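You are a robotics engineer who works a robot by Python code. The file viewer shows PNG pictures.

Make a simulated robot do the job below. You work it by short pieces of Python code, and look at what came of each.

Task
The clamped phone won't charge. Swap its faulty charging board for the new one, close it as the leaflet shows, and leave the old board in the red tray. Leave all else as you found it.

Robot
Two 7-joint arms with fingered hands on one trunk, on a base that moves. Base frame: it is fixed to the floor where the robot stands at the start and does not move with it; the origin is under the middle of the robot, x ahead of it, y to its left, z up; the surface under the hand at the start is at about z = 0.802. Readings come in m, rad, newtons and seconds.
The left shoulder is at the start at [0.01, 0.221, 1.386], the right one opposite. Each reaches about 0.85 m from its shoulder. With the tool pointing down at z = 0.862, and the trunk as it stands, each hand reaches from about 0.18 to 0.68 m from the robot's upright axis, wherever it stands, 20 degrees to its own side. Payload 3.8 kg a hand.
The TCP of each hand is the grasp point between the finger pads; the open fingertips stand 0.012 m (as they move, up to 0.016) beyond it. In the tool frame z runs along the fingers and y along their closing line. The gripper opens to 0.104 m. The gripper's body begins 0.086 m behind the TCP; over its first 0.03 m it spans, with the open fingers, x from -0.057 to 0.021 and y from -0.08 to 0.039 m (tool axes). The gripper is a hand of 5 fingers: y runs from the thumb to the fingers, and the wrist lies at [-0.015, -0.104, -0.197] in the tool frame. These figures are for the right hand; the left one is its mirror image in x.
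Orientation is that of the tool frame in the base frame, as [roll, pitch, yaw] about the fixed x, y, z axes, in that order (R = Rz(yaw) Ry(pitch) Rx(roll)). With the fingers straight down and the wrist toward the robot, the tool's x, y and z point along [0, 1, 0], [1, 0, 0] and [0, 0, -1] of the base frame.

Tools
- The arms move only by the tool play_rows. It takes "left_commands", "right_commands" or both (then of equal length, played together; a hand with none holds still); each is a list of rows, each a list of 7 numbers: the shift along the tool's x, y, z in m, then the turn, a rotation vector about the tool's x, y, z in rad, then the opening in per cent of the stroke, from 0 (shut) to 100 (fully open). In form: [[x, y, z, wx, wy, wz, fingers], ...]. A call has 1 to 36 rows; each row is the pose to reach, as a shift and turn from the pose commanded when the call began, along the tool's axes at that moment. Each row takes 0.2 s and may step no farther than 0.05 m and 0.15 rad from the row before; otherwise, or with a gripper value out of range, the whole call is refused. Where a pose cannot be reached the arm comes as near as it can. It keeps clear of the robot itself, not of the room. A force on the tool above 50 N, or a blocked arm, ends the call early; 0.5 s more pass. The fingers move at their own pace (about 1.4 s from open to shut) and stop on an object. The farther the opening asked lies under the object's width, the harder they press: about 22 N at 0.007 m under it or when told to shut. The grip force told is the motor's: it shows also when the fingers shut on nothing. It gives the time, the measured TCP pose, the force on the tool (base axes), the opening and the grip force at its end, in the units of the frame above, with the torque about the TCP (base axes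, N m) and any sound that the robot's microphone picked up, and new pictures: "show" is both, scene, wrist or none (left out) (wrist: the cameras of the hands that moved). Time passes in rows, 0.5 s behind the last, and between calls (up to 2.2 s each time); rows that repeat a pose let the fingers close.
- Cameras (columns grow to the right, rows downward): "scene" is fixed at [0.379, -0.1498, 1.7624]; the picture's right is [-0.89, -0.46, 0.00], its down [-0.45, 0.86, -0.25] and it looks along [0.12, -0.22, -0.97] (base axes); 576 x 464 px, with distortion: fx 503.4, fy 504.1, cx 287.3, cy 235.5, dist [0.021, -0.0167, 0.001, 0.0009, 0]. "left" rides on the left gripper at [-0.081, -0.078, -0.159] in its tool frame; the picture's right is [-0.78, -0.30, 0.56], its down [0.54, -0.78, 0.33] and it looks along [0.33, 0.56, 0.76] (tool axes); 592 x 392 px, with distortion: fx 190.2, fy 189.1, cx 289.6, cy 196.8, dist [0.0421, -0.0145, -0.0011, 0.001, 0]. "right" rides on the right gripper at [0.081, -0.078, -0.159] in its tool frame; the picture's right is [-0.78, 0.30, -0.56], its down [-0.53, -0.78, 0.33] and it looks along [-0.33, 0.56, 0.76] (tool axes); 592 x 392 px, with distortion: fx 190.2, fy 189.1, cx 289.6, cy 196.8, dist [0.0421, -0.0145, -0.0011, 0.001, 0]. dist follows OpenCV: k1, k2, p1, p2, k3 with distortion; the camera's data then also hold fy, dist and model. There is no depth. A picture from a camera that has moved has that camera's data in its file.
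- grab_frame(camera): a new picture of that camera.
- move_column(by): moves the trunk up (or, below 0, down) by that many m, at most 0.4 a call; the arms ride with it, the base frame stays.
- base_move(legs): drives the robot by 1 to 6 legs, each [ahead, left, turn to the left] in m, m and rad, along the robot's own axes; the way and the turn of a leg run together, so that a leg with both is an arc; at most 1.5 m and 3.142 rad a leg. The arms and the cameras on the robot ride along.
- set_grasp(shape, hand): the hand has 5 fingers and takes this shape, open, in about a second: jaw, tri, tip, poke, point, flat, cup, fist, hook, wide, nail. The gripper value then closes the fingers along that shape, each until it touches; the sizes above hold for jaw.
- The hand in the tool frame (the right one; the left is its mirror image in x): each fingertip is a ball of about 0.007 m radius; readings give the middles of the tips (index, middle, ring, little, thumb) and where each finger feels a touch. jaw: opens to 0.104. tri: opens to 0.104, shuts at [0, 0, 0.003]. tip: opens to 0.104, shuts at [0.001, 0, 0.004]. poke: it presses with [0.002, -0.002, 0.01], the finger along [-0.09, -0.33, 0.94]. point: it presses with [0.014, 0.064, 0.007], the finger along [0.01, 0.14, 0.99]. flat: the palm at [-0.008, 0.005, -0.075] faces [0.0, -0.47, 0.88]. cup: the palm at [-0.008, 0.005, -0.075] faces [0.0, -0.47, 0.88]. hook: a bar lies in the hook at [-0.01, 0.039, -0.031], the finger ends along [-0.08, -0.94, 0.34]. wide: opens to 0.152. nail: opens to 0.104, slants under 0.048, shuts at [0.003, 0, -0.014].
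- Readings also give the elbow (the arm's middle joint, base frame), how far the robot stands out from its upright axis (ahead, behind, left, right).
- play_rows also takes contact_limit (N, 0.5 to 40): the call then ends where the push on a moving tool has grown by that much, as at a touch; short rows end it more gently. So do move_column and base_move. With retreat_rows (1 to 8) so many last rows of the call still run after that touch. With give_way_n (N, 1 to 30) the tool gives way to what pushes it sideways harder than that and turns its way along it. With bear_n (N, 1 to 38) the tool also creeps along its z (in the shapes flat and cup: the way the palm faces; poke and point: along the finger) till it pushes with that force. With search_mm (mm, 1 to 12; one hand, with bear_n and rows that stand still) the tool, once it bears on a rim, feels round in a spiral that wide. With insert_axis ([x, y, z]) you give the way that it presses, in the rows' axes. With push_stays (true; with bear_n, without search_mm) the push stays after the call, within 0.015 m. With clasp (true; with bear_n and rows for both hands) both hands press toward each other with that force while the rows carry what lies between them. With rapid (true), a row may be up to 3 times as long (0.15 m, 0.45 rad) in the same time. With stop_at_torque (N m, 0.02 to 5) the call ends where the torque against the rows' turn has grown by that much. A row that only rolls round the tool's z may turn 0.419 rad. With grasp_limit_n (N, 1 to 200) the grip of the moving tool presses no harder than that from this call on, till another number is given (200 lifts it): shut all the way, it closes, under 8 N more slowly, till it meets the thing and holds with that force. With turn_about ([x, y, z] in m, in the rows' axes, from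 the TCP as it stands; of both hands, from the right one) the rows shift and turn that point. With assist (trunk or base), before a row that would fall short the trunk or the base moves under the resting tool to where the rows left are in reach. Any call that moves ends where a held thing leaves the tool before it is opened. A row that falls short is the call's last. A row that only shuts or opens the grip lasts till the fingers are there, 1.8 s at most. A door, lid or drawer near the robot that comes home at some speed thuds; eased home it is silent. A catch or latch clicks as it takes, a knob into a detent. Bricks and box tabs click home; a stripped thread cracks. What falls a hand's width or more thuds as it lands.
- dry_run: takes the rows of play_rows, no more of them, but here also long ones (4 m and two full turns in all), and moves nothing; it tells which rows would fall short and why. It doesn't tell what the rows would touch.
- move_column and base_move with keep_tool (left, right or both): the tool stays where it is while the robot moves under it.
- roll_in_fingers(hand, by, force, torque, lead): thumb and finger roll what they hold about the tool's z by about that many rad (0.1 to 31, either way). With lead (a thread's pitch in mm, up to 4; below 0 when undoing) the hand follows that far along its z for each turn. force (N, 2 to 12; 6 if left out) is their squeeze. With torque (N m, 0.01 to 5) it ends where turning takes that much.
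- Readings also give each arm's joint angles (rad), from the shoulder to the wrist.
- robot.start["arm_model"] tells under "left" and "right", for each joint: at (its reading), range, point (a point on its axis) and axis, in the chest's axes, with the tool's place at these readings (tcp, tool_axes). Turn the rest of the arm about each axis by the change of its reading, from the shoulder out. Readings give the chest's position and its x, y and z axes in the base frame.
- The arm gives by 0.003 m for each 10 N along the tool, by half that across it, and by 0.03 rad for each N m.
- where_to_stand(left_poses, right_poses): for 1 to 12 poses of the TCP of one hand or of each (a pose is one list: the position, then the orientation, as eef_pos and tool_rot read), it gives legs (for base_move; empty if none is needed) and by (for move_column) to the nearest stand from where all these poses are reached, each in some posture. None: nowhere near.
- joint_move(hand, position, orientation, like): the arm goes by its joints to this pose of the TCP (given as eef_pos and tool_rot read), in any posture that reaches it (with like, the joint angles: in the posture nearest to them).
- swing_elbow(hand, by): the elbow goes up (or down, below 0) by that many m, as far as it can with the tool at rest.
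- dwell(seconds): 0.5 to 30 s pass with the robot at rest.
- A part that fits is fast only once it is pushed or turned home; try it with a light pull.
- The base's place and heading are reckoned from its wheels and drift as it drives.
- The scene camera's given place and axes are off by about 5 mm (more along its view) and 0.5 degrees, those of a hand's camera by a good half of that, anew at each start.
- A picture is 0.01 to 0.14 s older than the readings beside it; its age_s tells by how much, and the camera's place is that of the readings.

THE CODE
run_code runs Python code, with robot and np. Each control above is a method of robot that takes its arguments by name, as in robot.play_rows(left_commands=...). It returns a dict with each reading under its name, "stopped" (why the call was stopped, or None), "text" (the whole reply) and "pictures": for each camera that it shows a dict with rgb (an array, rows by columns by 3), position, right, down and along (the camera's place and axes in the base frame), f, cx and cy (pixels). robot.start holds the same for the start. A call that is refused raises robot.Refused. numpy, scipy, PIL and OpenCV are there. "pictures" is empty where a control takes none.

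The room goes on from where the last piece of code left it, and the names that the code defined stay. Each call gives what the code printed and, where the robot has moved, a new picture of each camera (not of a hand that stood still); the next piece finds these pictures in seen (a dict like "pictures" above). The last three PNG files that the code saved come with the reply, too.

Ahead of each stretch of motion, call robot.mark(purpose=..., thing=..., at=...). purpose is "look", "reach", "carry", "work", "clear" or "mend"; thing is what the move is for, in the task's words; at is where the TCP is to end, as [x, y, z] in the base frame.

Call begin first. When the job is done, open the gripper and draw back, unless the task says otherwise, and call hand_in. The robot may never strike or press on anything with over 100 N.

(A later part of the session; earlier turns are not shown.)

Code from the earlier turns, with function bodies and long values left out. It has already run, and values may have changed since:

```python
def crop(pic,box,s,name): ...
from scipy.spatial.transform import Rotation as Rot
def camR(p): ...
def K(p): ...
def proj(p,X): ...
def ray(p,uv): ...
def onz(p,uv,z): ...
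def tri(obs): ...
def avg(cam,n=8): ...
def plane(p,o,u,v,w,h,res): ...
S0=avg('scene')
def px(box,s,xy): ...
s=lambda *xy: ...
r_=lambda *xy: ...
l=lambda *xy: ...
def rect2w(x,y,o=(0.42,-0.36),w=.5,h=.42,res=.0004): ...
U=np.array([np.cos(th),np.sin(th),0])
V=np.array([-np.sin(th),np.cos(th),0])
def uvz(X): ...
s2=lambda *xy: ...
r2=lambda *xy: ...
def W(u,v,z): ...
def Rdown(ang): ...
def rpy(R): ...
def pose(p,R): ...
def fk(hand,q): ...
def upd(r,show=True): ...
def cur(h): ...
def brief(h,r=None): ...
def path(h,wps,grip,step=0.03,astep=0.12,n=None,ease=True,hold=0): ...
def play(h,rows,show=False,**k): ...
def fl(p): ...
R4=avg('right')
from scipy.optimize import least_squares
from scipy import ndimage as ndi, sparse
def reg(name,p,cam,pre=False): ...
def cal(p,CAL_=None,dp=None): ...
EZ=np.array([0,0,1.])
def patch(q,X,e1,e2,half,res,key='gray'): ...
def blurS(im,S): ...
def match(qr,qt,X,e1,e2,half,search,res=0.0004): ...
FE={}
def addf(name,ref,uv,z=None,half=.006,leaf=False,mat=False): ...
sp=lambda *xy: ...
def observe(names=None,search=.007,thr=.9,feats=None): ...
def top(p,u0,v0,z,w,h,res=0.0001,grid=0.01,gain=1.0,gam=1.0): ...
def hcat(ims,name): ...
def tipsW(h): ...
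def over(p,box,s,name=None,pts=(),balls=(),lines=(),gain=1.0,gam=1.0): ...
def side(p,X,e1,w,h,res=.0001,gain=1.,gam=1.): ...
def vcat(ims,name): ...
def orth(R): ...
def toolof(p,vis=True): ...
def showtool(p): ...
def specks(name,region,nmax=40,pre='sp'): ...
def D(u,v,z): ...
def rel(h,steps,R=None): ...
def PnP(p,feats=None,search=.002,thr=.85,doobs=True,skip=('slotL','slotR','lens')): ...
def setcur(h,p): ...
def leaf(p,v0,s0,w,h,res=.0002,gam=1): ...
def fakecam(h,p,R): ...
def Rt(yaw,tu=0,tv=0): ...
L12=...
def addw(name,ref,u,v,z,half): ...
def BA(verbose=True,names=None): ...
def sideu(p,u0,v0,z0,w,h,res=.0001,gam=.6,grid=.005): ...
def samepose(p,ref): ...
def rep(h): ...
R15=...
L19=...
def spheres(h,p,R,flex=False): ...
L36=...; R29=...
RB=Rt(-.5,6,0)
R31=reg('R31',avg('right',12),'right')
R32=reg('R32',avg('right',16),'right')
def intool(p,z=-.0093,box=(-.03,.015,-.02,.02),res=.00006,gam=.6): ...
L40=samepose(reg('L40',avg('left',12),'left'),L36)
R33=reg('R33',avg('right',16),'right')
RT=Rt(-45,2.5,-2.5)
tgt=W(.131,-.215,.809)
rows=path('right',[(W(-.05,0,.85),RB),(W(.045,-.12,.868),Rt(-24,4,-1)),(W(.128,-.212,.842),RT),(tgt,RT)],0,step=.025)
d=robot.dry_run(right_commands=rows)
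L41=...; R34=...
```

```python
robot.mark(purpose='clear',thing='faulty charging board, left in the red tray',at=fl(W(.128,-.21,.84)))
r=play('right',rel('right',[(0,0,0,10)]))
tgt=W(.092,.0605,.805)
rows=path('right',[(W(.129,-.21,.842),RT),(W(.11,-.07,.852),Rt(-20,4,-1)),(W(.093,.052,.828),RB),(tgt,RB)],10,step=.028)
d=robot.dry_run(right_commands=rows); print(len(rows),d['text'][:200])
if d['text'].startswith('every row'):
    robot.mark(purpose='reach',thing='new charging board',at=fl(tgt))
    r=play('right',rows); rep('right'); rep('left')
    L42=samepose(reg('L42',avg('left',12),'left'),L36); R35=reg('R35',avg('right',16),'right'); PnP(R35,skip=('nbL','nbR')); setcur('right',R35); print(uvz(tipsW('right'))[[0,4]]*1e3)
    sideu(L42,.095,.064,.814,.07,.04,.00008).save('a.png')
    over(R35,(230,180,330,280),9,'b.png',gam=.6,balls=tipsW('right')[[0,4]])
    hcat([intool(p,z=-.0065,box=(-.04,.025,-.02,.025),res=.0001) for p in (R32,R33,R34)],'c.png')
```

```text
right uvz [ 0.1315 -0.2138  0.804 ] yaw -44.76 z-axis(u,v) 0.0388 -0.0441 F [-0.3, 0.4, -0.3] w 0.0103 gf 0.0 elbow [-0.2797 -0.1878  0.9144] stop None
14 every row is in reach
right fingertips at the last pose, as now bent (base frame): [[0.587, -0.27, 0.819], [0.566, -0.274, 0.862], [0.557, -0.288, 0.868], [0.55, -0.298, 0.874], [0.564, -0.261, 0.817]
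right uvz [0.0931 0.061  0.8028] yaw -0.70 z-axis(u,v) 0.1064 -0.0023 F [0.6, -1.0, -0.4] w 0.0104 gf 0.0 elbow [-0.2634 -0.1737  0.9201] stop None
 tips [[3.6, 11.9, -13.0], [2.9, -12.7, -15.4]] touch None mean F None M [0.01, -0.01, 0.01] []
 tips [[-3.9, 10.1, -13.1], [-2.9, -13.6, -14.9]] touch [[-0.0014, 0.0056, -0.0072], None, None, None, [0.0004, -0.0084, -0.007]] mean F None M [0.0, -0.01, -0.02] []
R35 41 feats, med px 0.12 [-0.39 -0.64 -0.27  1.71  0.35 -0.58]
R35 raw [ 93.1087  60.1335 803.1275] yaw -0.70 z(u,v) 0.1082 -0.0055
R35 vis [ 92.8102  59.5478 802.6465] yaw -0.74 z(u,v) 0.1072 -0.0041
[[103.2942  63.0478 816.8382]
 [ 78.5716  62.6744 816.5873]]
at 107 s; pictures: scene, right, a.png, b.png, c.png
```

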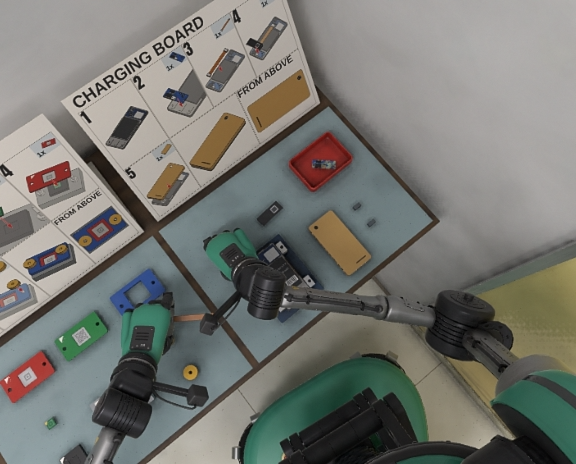

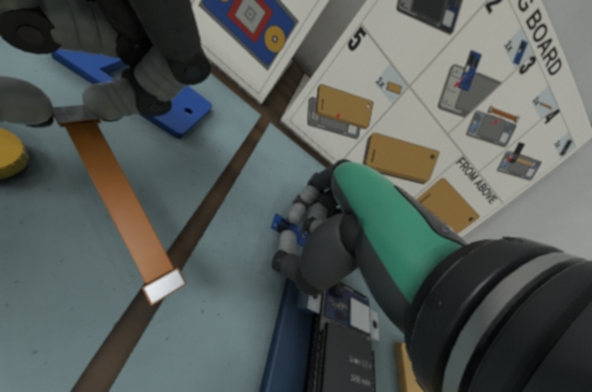

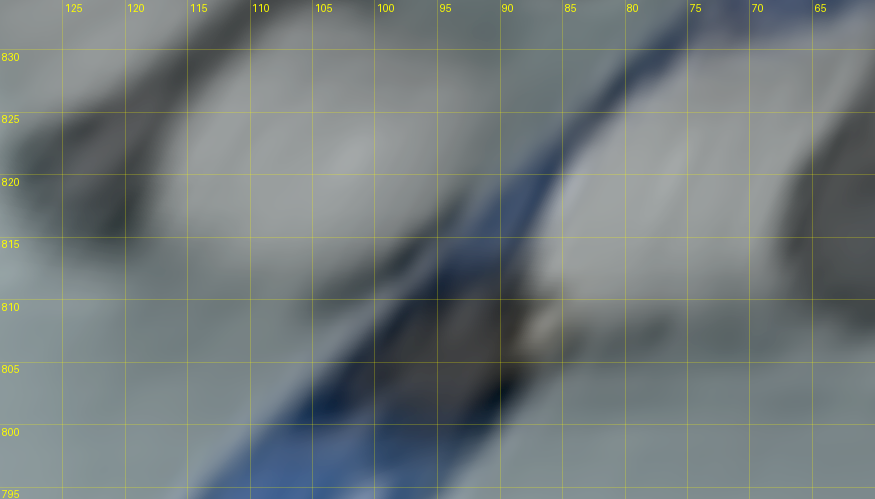

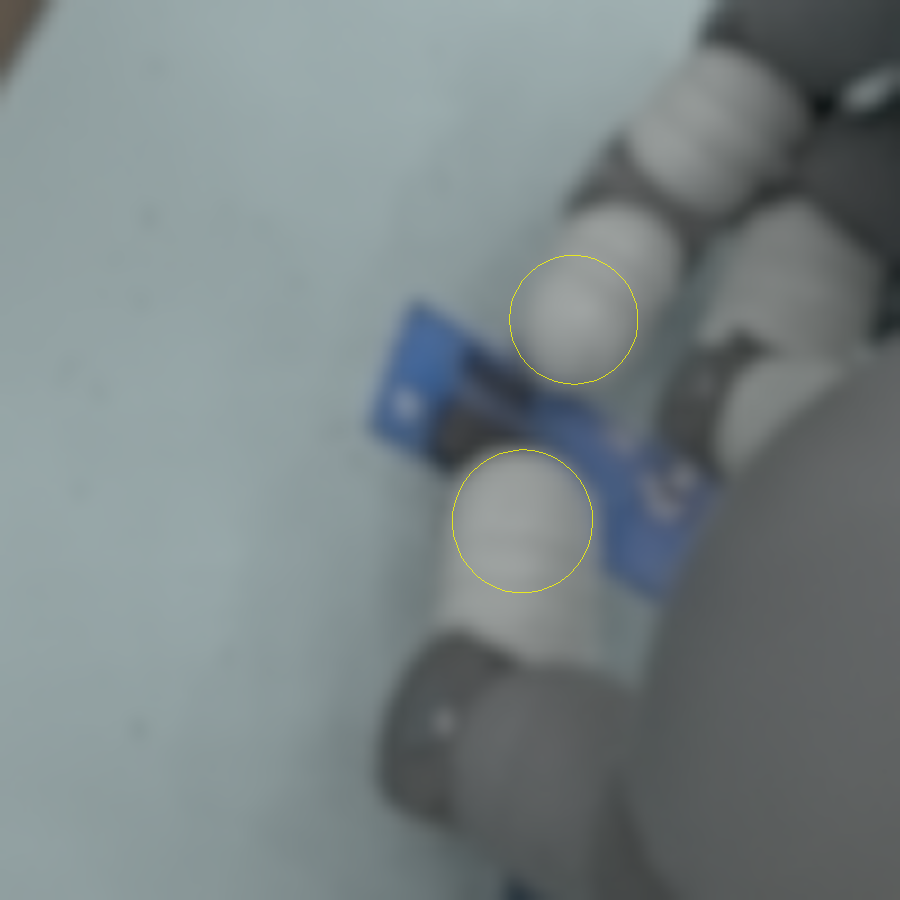

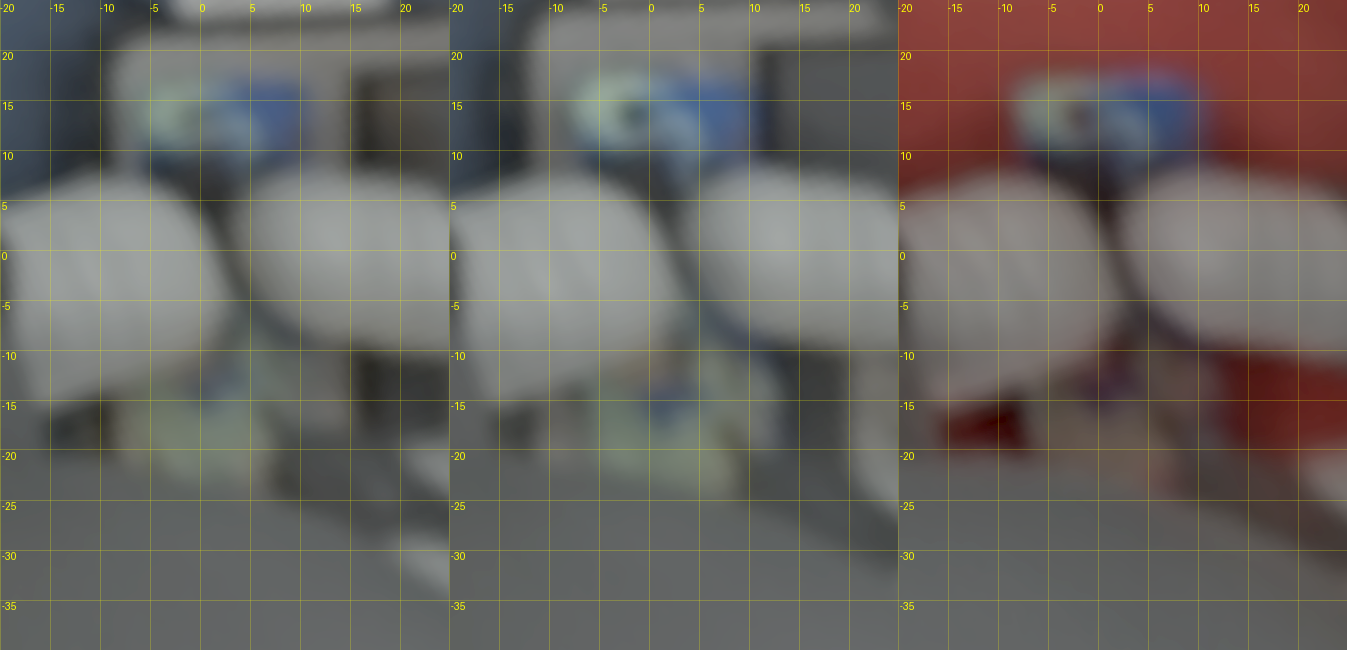

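```python
robot.mark(purpose='reach',thing='new charging board',at=fl(W(.092,.0605,.7965)))
r=play('right',rel('right',[(-.8,.8,-z,9) for z in (2,3.8,5,6,7,8,9)]),contact_limit=1.8); rep('right')
R36=reg('R36',avg('right',12),'right'); PnP(R36,skip=('nbL','nbR')); setcur('right',R36); print(uvz(tipsW('right'))[[0,4]]*1e3)
L43=samepose(reg('L43',avg('left',12),'left'),L36)
hcat([intool(p,z=-.0065,box=(-.04,.025,-.02,.025),res=.0001) for p in (R31,R36)],'c.png')
```

```text
right uvz [0.0913 0.0612 0.7962] yaw -0.75 z-axis(u,v) 0.1083 -0.0044 F [-0.1, 0.0, 1.6] w 0.0109 gf 0.1 elbow [-0.2669 -0.1763  0.9158] stop stopped in row 7 (right hand): the force on the tool changed by as much as was asked; the commanded pose now lies on the row's line, as far along as the tool got
 tips [[3.0, 12.1, -14.3], [2.9, -12.7, -15.4]] touch [[0.007, 0.0082, -0.0066], None, None, None, None] mean F None M [0.01, -0.01, -0.03] []
R36 7 feats, med px 0.16 [-1.08 -1.07  0.78 -0.54  0.38  0.11]
R36 raw [ 93.0306  61.847  795.2348] yaw -0.81 z(u,v) 0.1072 -0.0033
R36 vis [ 92.4562  60.3488 796.0533] yaw -0.80 z(u,v) 0.1071 -0.0039
[[102.9971  63.2358 811.5599]
 [ 78.223   63.4855 809.9973]]
at 109 s; pictures: scene, right, c.png
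```

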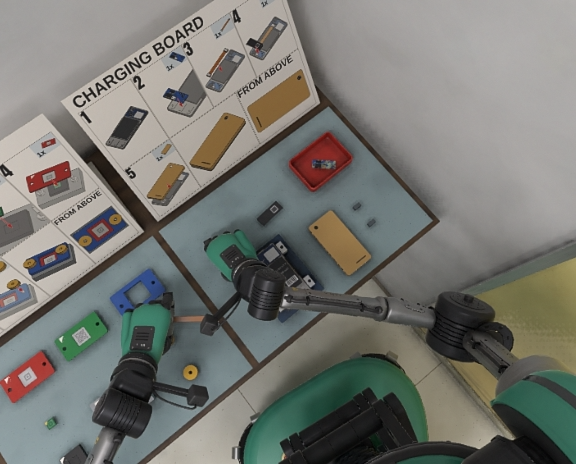

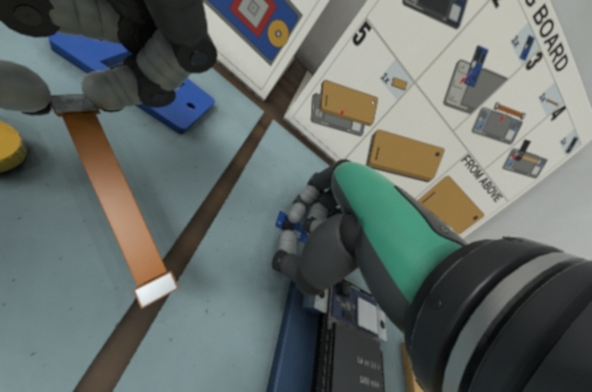

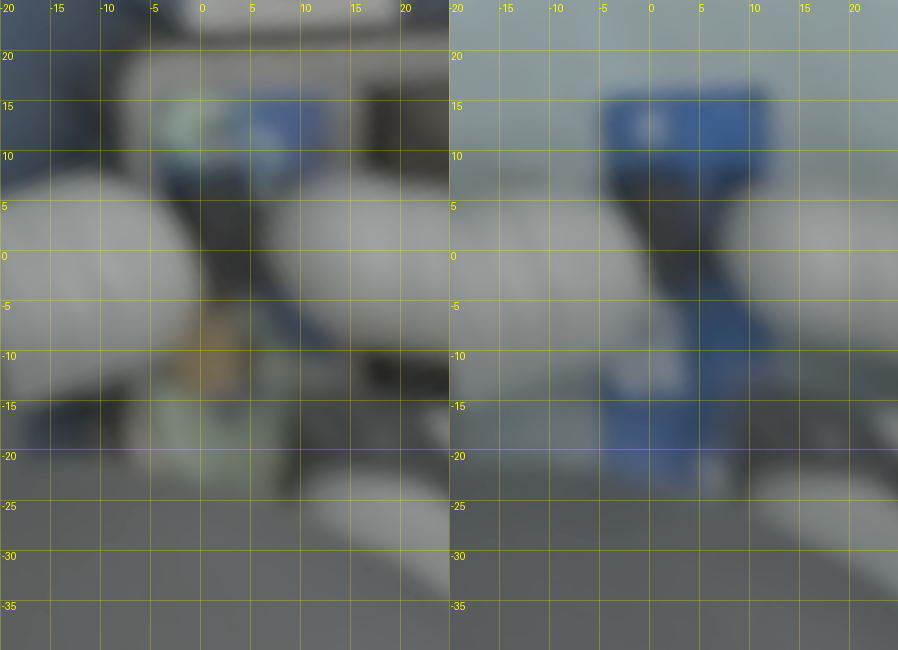

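```python
r=play('right',rel('right',[(0,0,.3,0)]*4),grasp_limit_n=5); rep('right')
R37=reg('R37',avg('right',12),'right')
robot.mark(purpose='carry',thing='new charging board, onto the pins in the phone',at=fl(W(-.054,.004,.823)))
r=play('right',rel('right',[(0,0,z,0) for z in (2,6,12,17)])); rep('right'); rep('left')
R38=reg('R38',avg('right',16),'right'); PnP(R38,skip=('nbL','nbR'),search=.003); setcur('right',R38)
L44=samepose(reg('L44',avg('left',16),'left'),L36)
hcat([intool(p,z=-.0065,box=(-.04,.025,-.02,.025),res=.0001) for p in (R36,R37,R38)],'c.png')
over(L44,(300,100,400,190),10,'a.png',gam=.6)
```

```text
right uvz [0.0914 0.0611 0.7964] yaw -0.76 z-axis(u,v) 0.1074 -0.0024 F [0.2, -0.4, 1.9] w 0.0044 gf 4.8 elbow [-0.2669 -0.1763  0.9158] stop None
 tips [[4.1, 8.4, -13.9], [2.7, -11.0, -15.2]] touch [[0.0024, 0.0033, -0.0086], None, None, None, [0.0006, -0.0056, -0.0087]] mean F [0.43, -0.8, 1.65] M [-0.01, -0.01, -0.03] []
right uvz [0.0929 0.0622 0.8138] yaw -0.75 z-axis(u,v) 0.1093 -0.0044 F [-0.4, 0.2, 0.6] w 0.0038 gf 4.9 elbow [-0.263  -0.1712  0.9197] stop None
 tips [[4.1, 8.4, -13.9], [2.7, -11.0, -15.2]] touch [[0.0011, 0.0033, -0.0087], None, None, None, [0.0004, -0.0053, -0.0085]] mean F None M [0.0, 0.0, 0.01] []
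 tips [[-3.9, 10.1, -13.1], [-1.9, -12.4, -14.5]] touch [[0.0007, 0.0045, -0.0067], None, None, None, [0.0004, -0.0086, -0.007]] mean F None M [-0.04, 0.03, -0.01] []
R38 39 feats, med px 0.12 [-0.94 -0.91 -0.33  1.44 -0.19 -0.7 ]
R38 raw [ 93.4385  61.2658 813.3302] yaw -0.76 z(u,v) 0.1082 -0.0044
R38 vis [ 92.8215  60.2041 812.8548] yaw -0.81 z(u,v) 0.1078 -0.0031
at 112 s; pictures: scene, right, c.png, a.png
```

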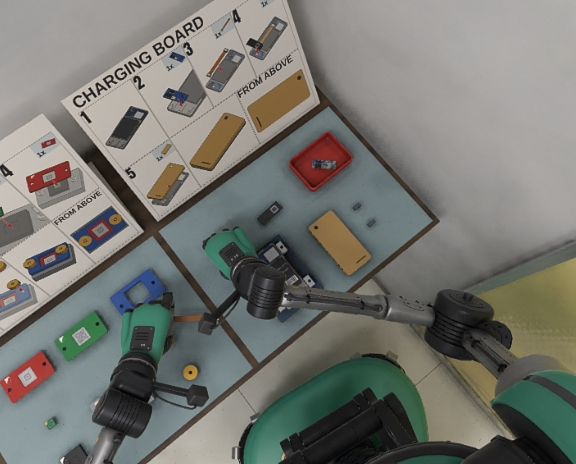

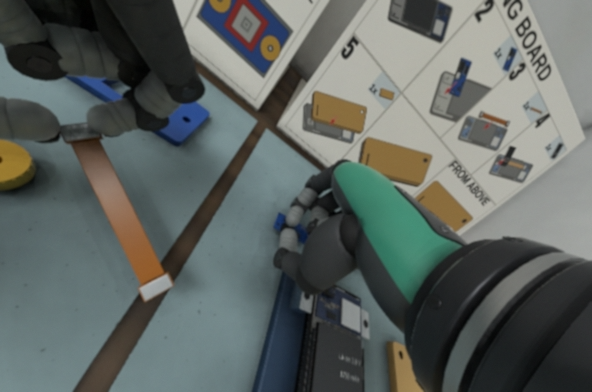

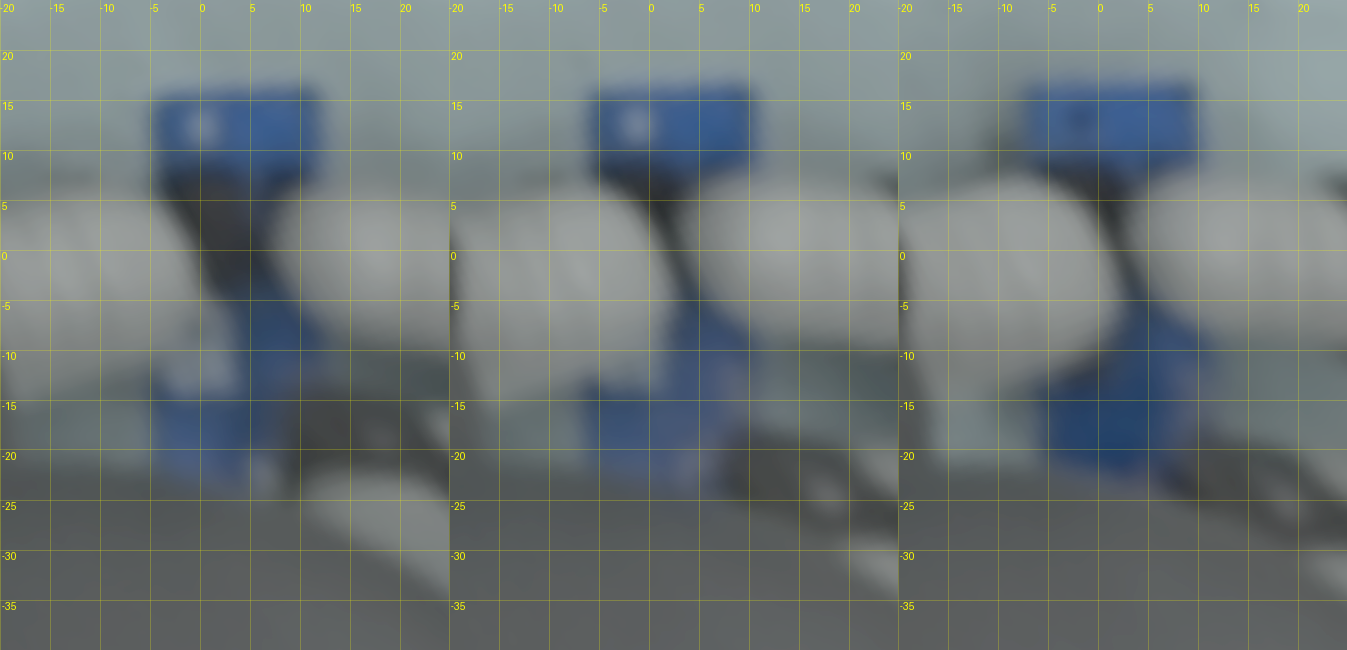

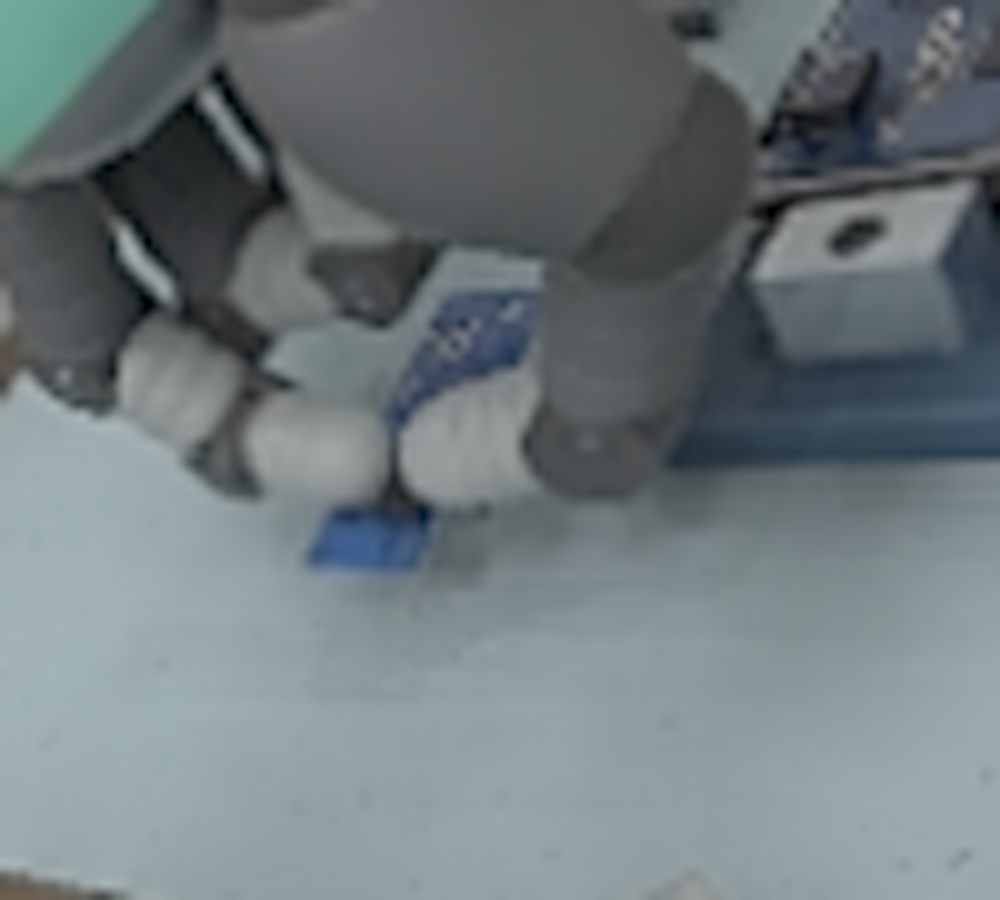

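```python
for k in('nbL','nbR'): FE[k]['gone']=True
tgt=W(-.0535,.004,.8305)
rows=path('right',[(W(.088,.058,.842),RB),(W(.01,.025,.852),RB),(W(-.051,.005,.842),RB),(tgt,RB)],0,step=.016)
d=robot.dry_run(right_commands=rows); print(len(rows),d['text'][:100])
if d['text'].startswith('every row'):
    r=play('right',rows); rep('right'); rep('left')
    L45=samepose(reg('L45',avg('left',24),'left'),L36); R39=reg('R39',avg('right',24),'right'); PnP(R39,skip=(),search=.003); setcur('right',R39); S7=reg('S7',avg('scene',16),'scene')
    over(L45,(470,35,560,115),12,'a.png',gam=.6)
    over(R39,(255,195,325,265),13,'b.png',gam=.6)
    over(S7,(265,270,325,325),14,'c.png',gam=.6)
```

```text
14 every row is in reach
right fingertips at the last pose, as now bent (base frame): [[0.427, -0.262, 
right uvz [-0.0535  0.0058  0.8301] yaw -0.25 z-axis(u,v) 0.1074 -0.0015 F [-0.4, -0.3, -0.2] w 0.0038 gf 4.5 elbow [-0.36  -0.265  0.916] stop None
 tips [[4.1, 8.4, -13.9], [2.7, -11.0, -15.2]] touch [[-0.0004, 0.0027, -0.0085], None, None, None, [0.0001, -0.0056, -0.0083]] mean F None M [-0.01, 0.0, 0.0] []
 tips [[-3.9, 10.1, -13.1], [-1.9, -12.4, -14.5]] touch [[0.0015, 0.0045, -0.0062], None, None, None, [0.0002, -0.0081, -0.0071]] mean F None M [-0.01, 0.0, 0.0] []
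R39 52 feats, med px 0.12 [ 0.06 -0.41  0.99  0.71  0.36  0.19]
R39 raw [-53.6052   4.8503 829.7082] yaw -0.27 z(u,v) 0.1068 -0.0037
R39 vis [-53.4587   4.5884 830.6029] yaw -0.26 z(u,v) 0.1062 -0.0032
at 116 s; pictures: scene, right, a.png, b.png, c.png
```

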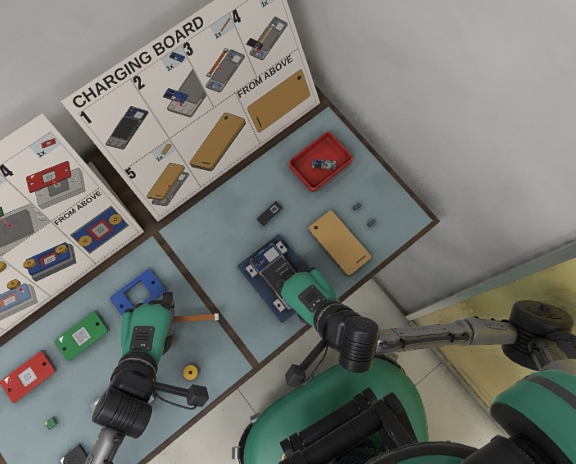

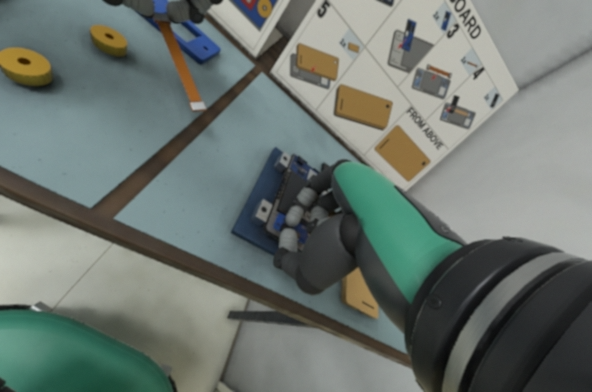

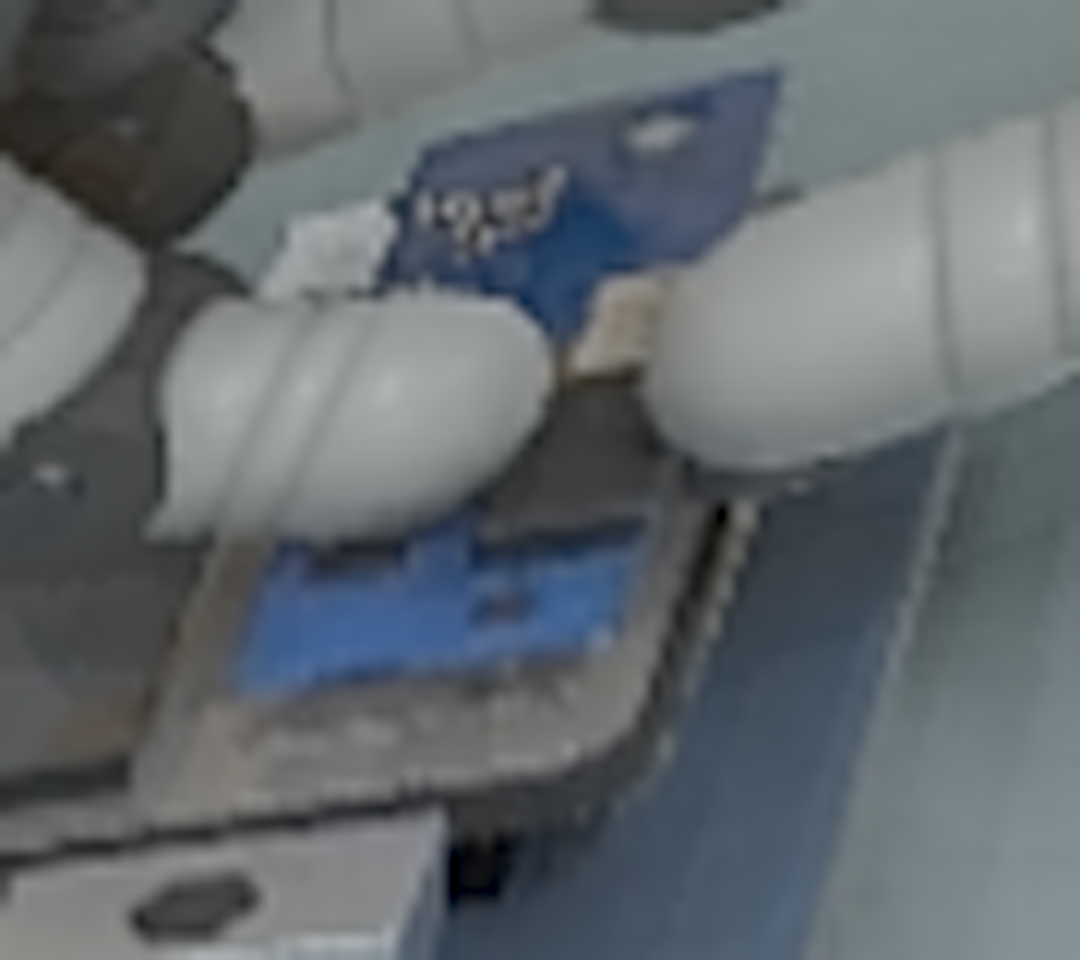

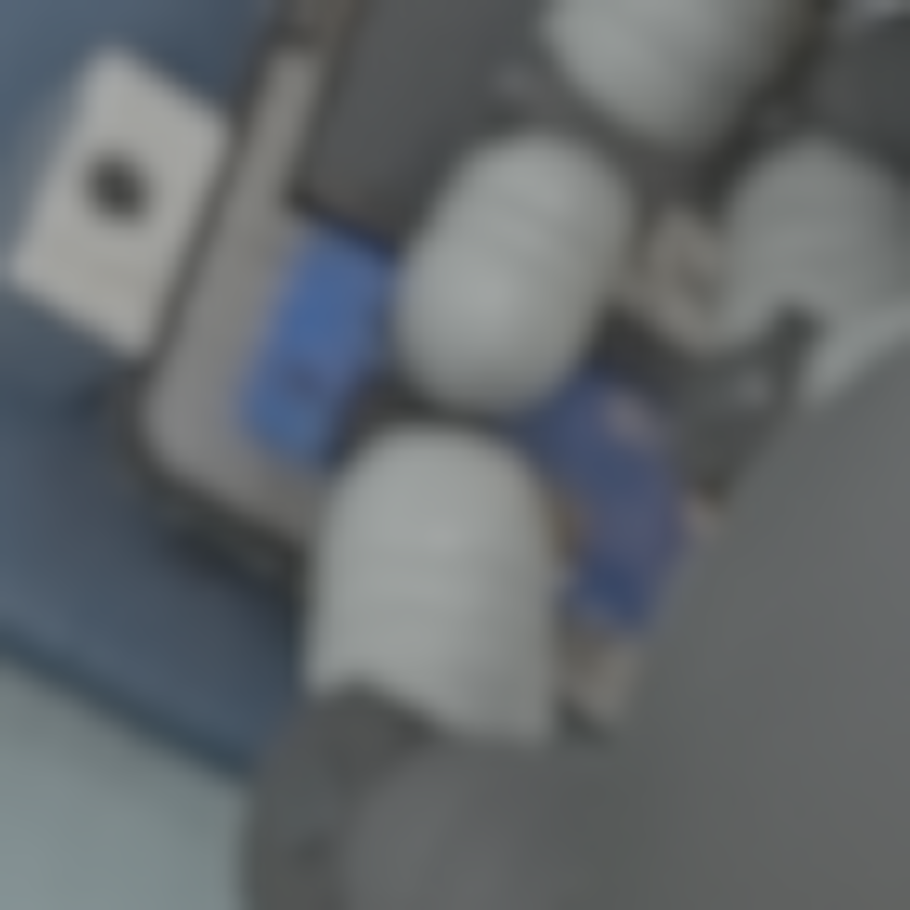

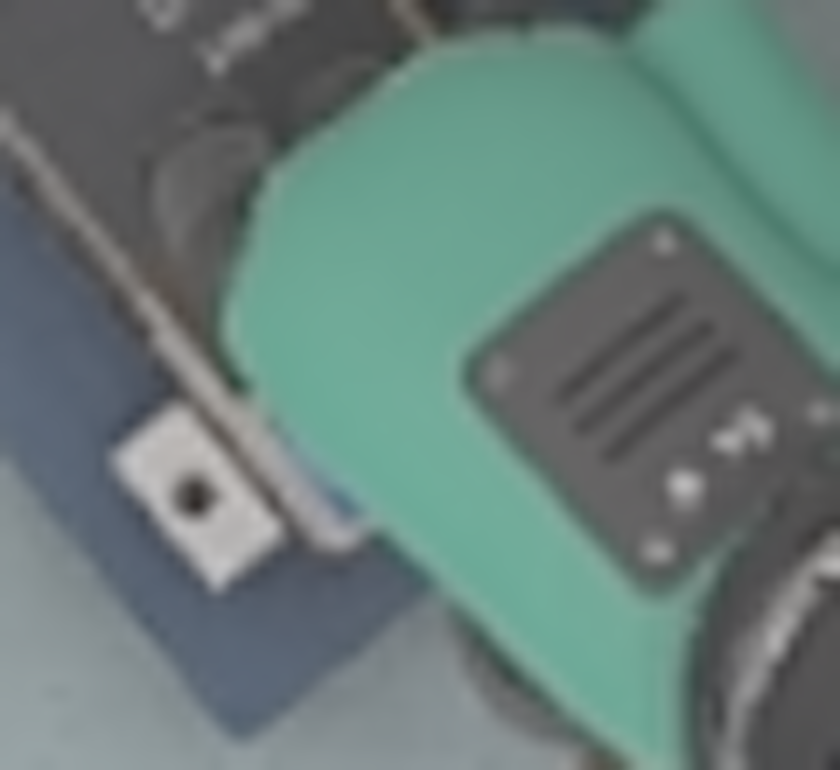

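```python
def edgeobs(p,A,B,n,rng=2.5,minc=12):
    q=cal(p); out=[]; rgb=np.asarray(p['rgb'],np.float32); rng*= (1.6 if p['cam']=='right' else 1)
    for t in np.linspace(0,1,n):
        X=A+(B-A)*t; uv=proj(q,X)[0]; d=proj(q,X+(B-A)*1e-3)[0]-uv; d/=np.linalg.norm(d); nn=np.array([-d[1],d[0]])
        s_=np.linspace(-rng,rng,41); pr=0
        for k in(-.7,0,.7):
            P_=uv+k*d+s_[:,None]*nn; pr=pr+np.stack([ndi.map_coordinates(rgb[...,c],[P_[:,1],P_[:,0]],order=1,mode='nearest') for c in range(3)],1)/3
        dc=pr[-4:].mean(0)-pr[:4].mean(0)
        if np.linalg.norm(dc)<minc: continue
        f=(pr-pr[:4].mean(0))@dc/(dc@dc); cr=np.nonzero((f[:-1]<.5)&(f[1:]>=.5))[0]
        if not len(cr): continue
        i=cr[np.argmin(abs(cr-20))]; e=s_[i]+(s_[1]-s_[0])*(.5-f[i])/(f[i+1]-f[i])
        out.append((t,uv+e*nn,nn))
    return out
B0=np.c_[U,V,EZ]
def body(x): return W(*(x[:3]*1e-3)), B0@Rot.from_euler('xyz',x[3:6],degrees=True).as_matrix()
def toW(x,pts): o,R=body(x); return o+np.atleast_2d(pts)@R.T*1e-3
def fitbody(x0,edges,points=(),prior=(5,5,5,20,20,20),it=5,verbose=True):
    x0=np.array(x0,float); x=x0.copy()
    for k in range(it):
        obs=[]
        for p,a,b,n in edges:
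            a=np.array(a,float); b=np.array(b,float); A,B=toW(x,[a,b])
            o=edgeobs(p,A,B,n,rng=3 if k<2 else 2)
            if o: obs.append((cal(p),np.array([a+(b-a)*t for t,_,_ in o]),np.array([e for _,e,_ in o]),np.array([m for _,_,m in o])))
        def res(y,det=False):
            r=[((proj(q,toW(y,P_))-e)*m).sum(1)/.25 for q,P_,e,m in obs]
            r+=[(proj(cal(p),toW(y,P_))[0]-uv)/sg for p,P_,uv,sg in points]
            return r if det else np.r_[np.concatenate(r),(y-x0)/np.array(prior)]
        s_=least_squares(res,x,loss='soft_l1'); x=s_.x
    if verbose:
        print('pose',np.round(x,2),'+-',np.round(np.sqrt(np.diag(np.linalg.inv(s_.jac.T@s_.jac))),2)); print('  res',[round(float(np.mean(r))*.25,2) for r in res(x,True)])
    return x
HA,HB,TB=9.05,24.0,.8
def rect(x,ha,hb,z=0): return toW(x,[[ha,hb,z],[ha,-hb,z],[-ha,-hb,z],[-ha,hb,z],[ha,hb,z]])
def fullL(p): return [(p,(-8,HB,-TB),(8,HB,-TB),8),(p,(-8,-HB,0),(8,-HB,0),8),(p,(HA,-22,0),(HA,22,0),14),(p,(-HA,-22,0),(-HA,-7,0),6),(p,(-HA,19,0),(-HA,23,0),3)]
def fullR(p): return [(p,(-8,-HB,-TB),(8,-HB,-TB),8),(p,(3,HB,0),(8,HB,0),3),(p,(HA,-22,0),(HA,22,0),14),(p,(-HA,-22,0),(-HA,-7,0),6)]
xo=fitbody([-51,-3.9,829.2,0,0,-.5],fullL(L36)+fullR(R29),prior=(5,5,.1,.1,.1,5))
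def heldL(p): return [(p,(-8,HB,-TB),(8,HB,-TB),10),(p,(-8,-HB,0),(8,-HB,0),10),(p,(HA,16,0),(HA,22.5,0),5),(p,(HA,-22.5,0),(HA,-9,0),8),(p,(-HA,-22.5,0),(-HA,-14,0),6),(p,(-HA,19,0),(-HA,23,0),4)]
def heldR(p): return [(p,(-7,HB,-TB),(7,HB,-TB),8),(p,(-HA,19,-TB),(-HA,22,-TB),2),(p,(HA,19,0),(HA,22,0),2),(p,(-HA,-11,-TB),(-HA,-9,-TB),2)]
xn=fitbody([-51.2,-3.3,837.3,0,0,1],heldL(L45)+heldR(R39),it=8)
hcat([over(L45,(470,35,560,115),9,gam=.6,lines=[rect(xn,HA,HB)]),over(R39,(255,195,325,265),10,gam=.6,lines=[rect(xn,HA,HB)])],'a.png')
hcat([over(L36,(480,45,550,110),11,gam=.6,lines=[rect(xo,HA,HB)]),over(L41,(480,45,550,110),11,gam=.8,lines=[rect(xo,HA,HB)])],'b.png')
hcat([top(p,.0955,.052,.8028,.06,.03,.00008,grid=.005,gam=.8) for p in (R15,L19)],'c.png')
```

```text
pose [-51.1   -4.14 829.39   0.04   0.02  -0.09] +- [0.04 0.08 0.1  0.1  0.1  0.14]
  res [-0.08, -0.11, 0.16, 0.31, -0.71, 0.15, 0.37, -0.07, -0.04]
pose [-51.1   -3.34 835.93  -0.06  -1.3    0.78] +- [0.06 0.18 0.17 0.23 0.94 0.17]
  res [-0.17, 0.13, 0.09, -0.04, 0.09, -0.24, 0.07, 0.53, 0.5, -0.49]
at 116 s; pictures: a.png, b.png, c.png
```

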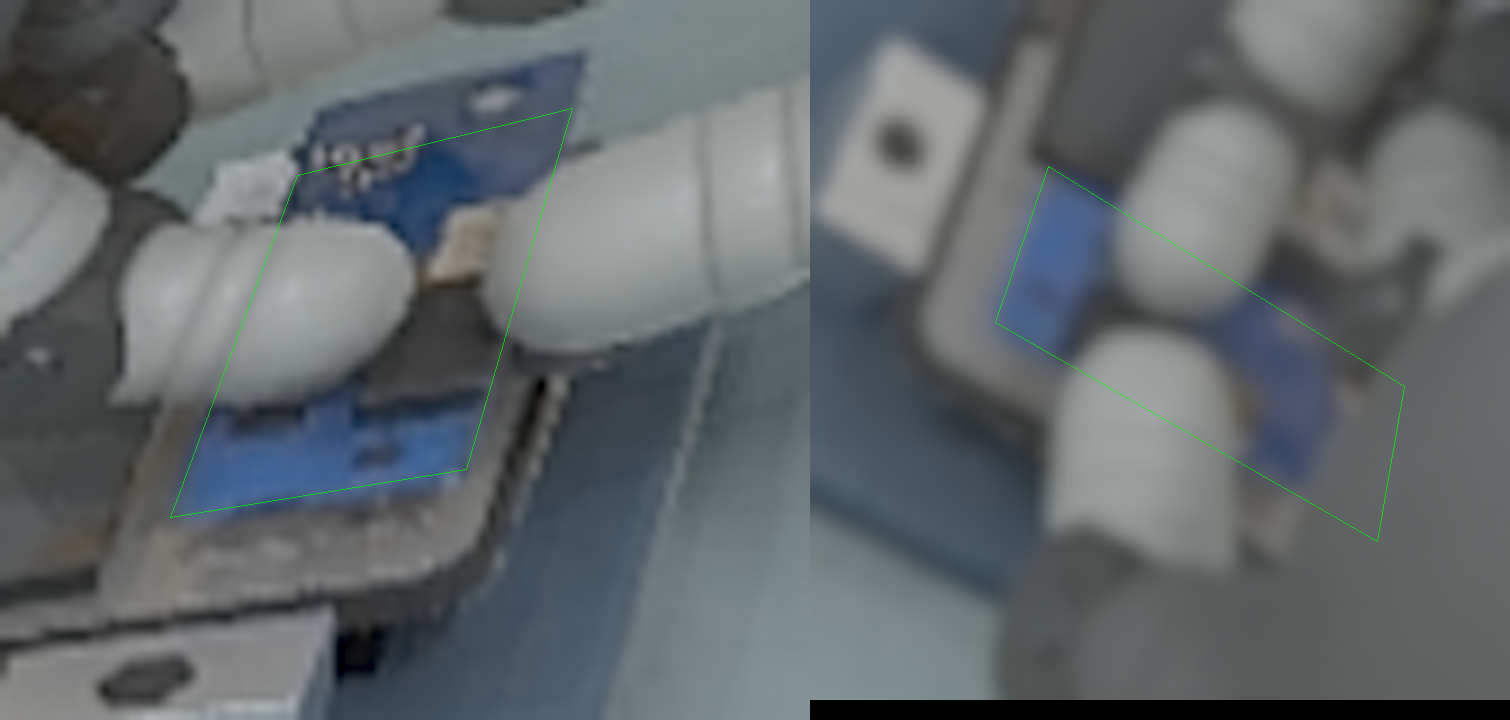

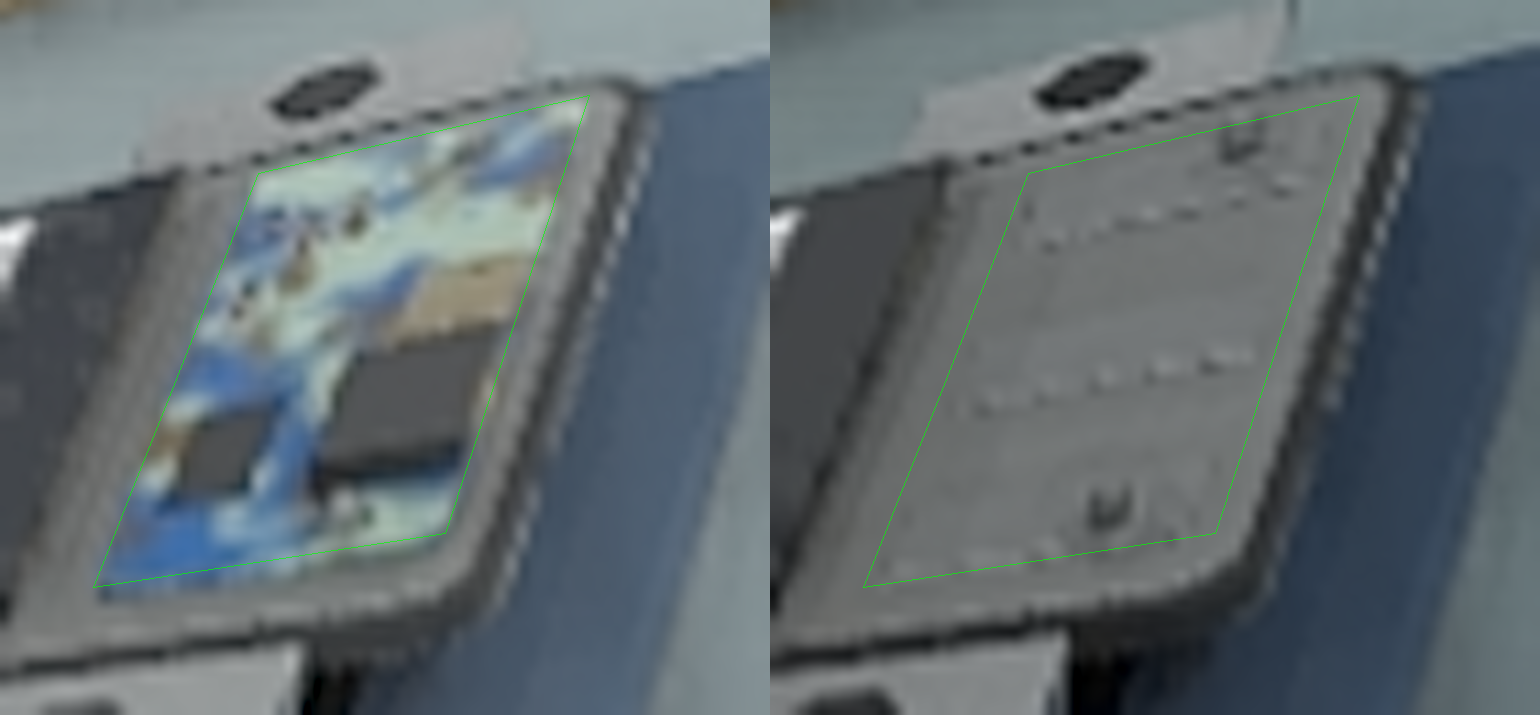

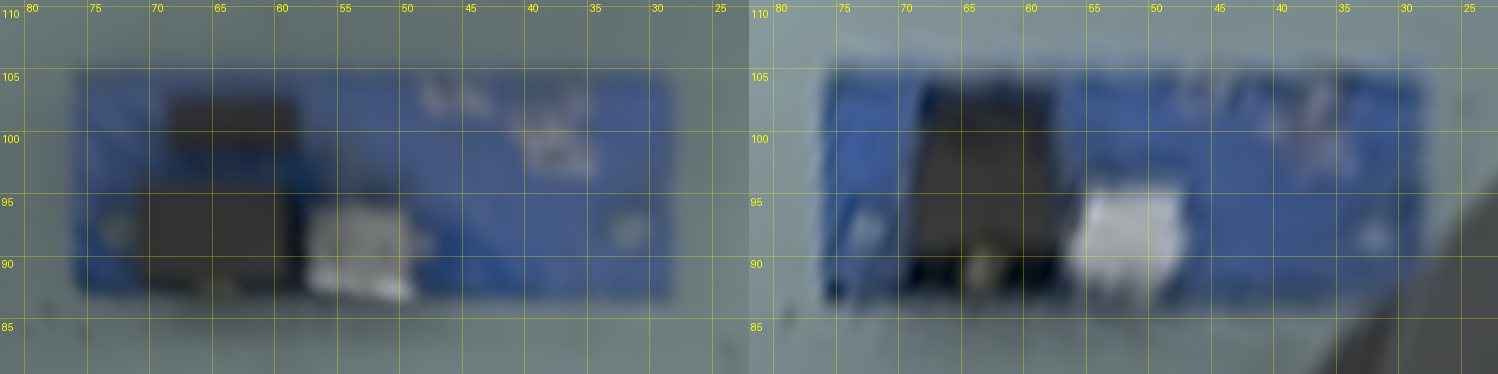

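```python
for p in (L41,L45): PnP(p,skip=())
xo=fitbody([-51,-3.9,829.2,0,0,-.5],fullL(L36)+fullR(R29),prior=(5,5,.1,.1,.1,5))
HL,HR=(-3.7,20.45,-.4),(-3.7,-20.45,-.4)
pts=[(L45,HR,np.array(px((470,35),12,(660,132))),.2),(L45,HL,np.array(px((470,35),12,(503,604))),.3),(L45,(-HA,-HB,0),np.array(px((470,35),12,(783,68))),.5),(L45,(HA,-HB,0),np.array(px((470,35),12,(425,148))),.5)]
xn=fitbody([-51.2,-3.3,838.5,-5,0,1],[],pts,prior=(1,1,1,10,10,10),it=1)
xn=fitbody(xn,heldL(L45)+heldR(R39),pts[:2],it=8)
print('holes',uvz(toW(xn,[HL,HR]))*1e3,'\nseat',uvz(toW(xo,[HL,HR]))*1e3)
hcat([over(L45,(470,35,560,115),9,gam=.6,lines=[rect(xn,HA,HB)],pts=toW(xn,[HL,HR])),over(R39,(255,195,325,265),10,gam=.6,lines=[rect(xn,HA,HB)],pts=toW(xn,[HL]))],'a.png')
pins=toW(xo,[(-3.7,s_*20.45,z) for s_ in(1,-1) for z in(-1,1.5)])
hcat([over(L36,(480,45,550,110),11,gam=.6,pts=pins),over(L41,(480,45,550,110),11,gam=.8,pts=pins)],'b.png')
```

```text
L41 57 feats, med px 0.14 [ 0.33 -0.02 -0.94  1.03 -0.62 -2.33]
L41 raw [ 60.3105 200.581  850.1772] yaw -40.12 z(u,v) 0.1750 -0.1715
L41 vis [ 60.6084 200.5257 849.24  ] yaw -40.27 z(u,v) 0.1748 -0.1708
L45 53 feats, med px 0.14 [ 0.4   0.12 -0.87  0.75 -0.64 -2.43]
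L45 raw [ 60.3105 200.581  850.1772] yaw -40.12 z(u,v) 0.1750 -0.1715
L45 vis [ 60.635  200.6438 849.3315] yaw -40.28 z(u,v) 0.1749 -0.1710
pose [-51.1   -4.14 829.39   0.04   0.02  -0.09] +- [0.04 0.08 0.1  0.1  0.1  0.14]
  res [-0.08, -0.11, 0.16, 0.31, -0.71, 0.15, 0.37, -0.07, -0.04]
pose [-51.41  -3.33 838.26  -6.69  -3.76  -0.35] +- [0.14 0.83 0.6  0.53 2.09 0.39]
  res [0.06, -0.02, 0.02, -0.23]
pose [-51.64  -3.49 837.91  -7.67  -3.38   0.01] +- [0.05 0.14 0.13 0.19 0.72 0.17]
  res [-0.05, -0.04, 0.21, -0.13, 0.01, -0.12, 0.04, -0.15, 0.13, 0.34, 0.08, 0.43]
holes [[-55.1519  16.7233 834.5686]
 [-55.4656 -23.8106 840.0195]] 
seat [[-54.7704  16.3191 829.0092]
 [-54.8328 -24.5808 828.9799]]
at 116 s; pictures: a.png, b.png
```

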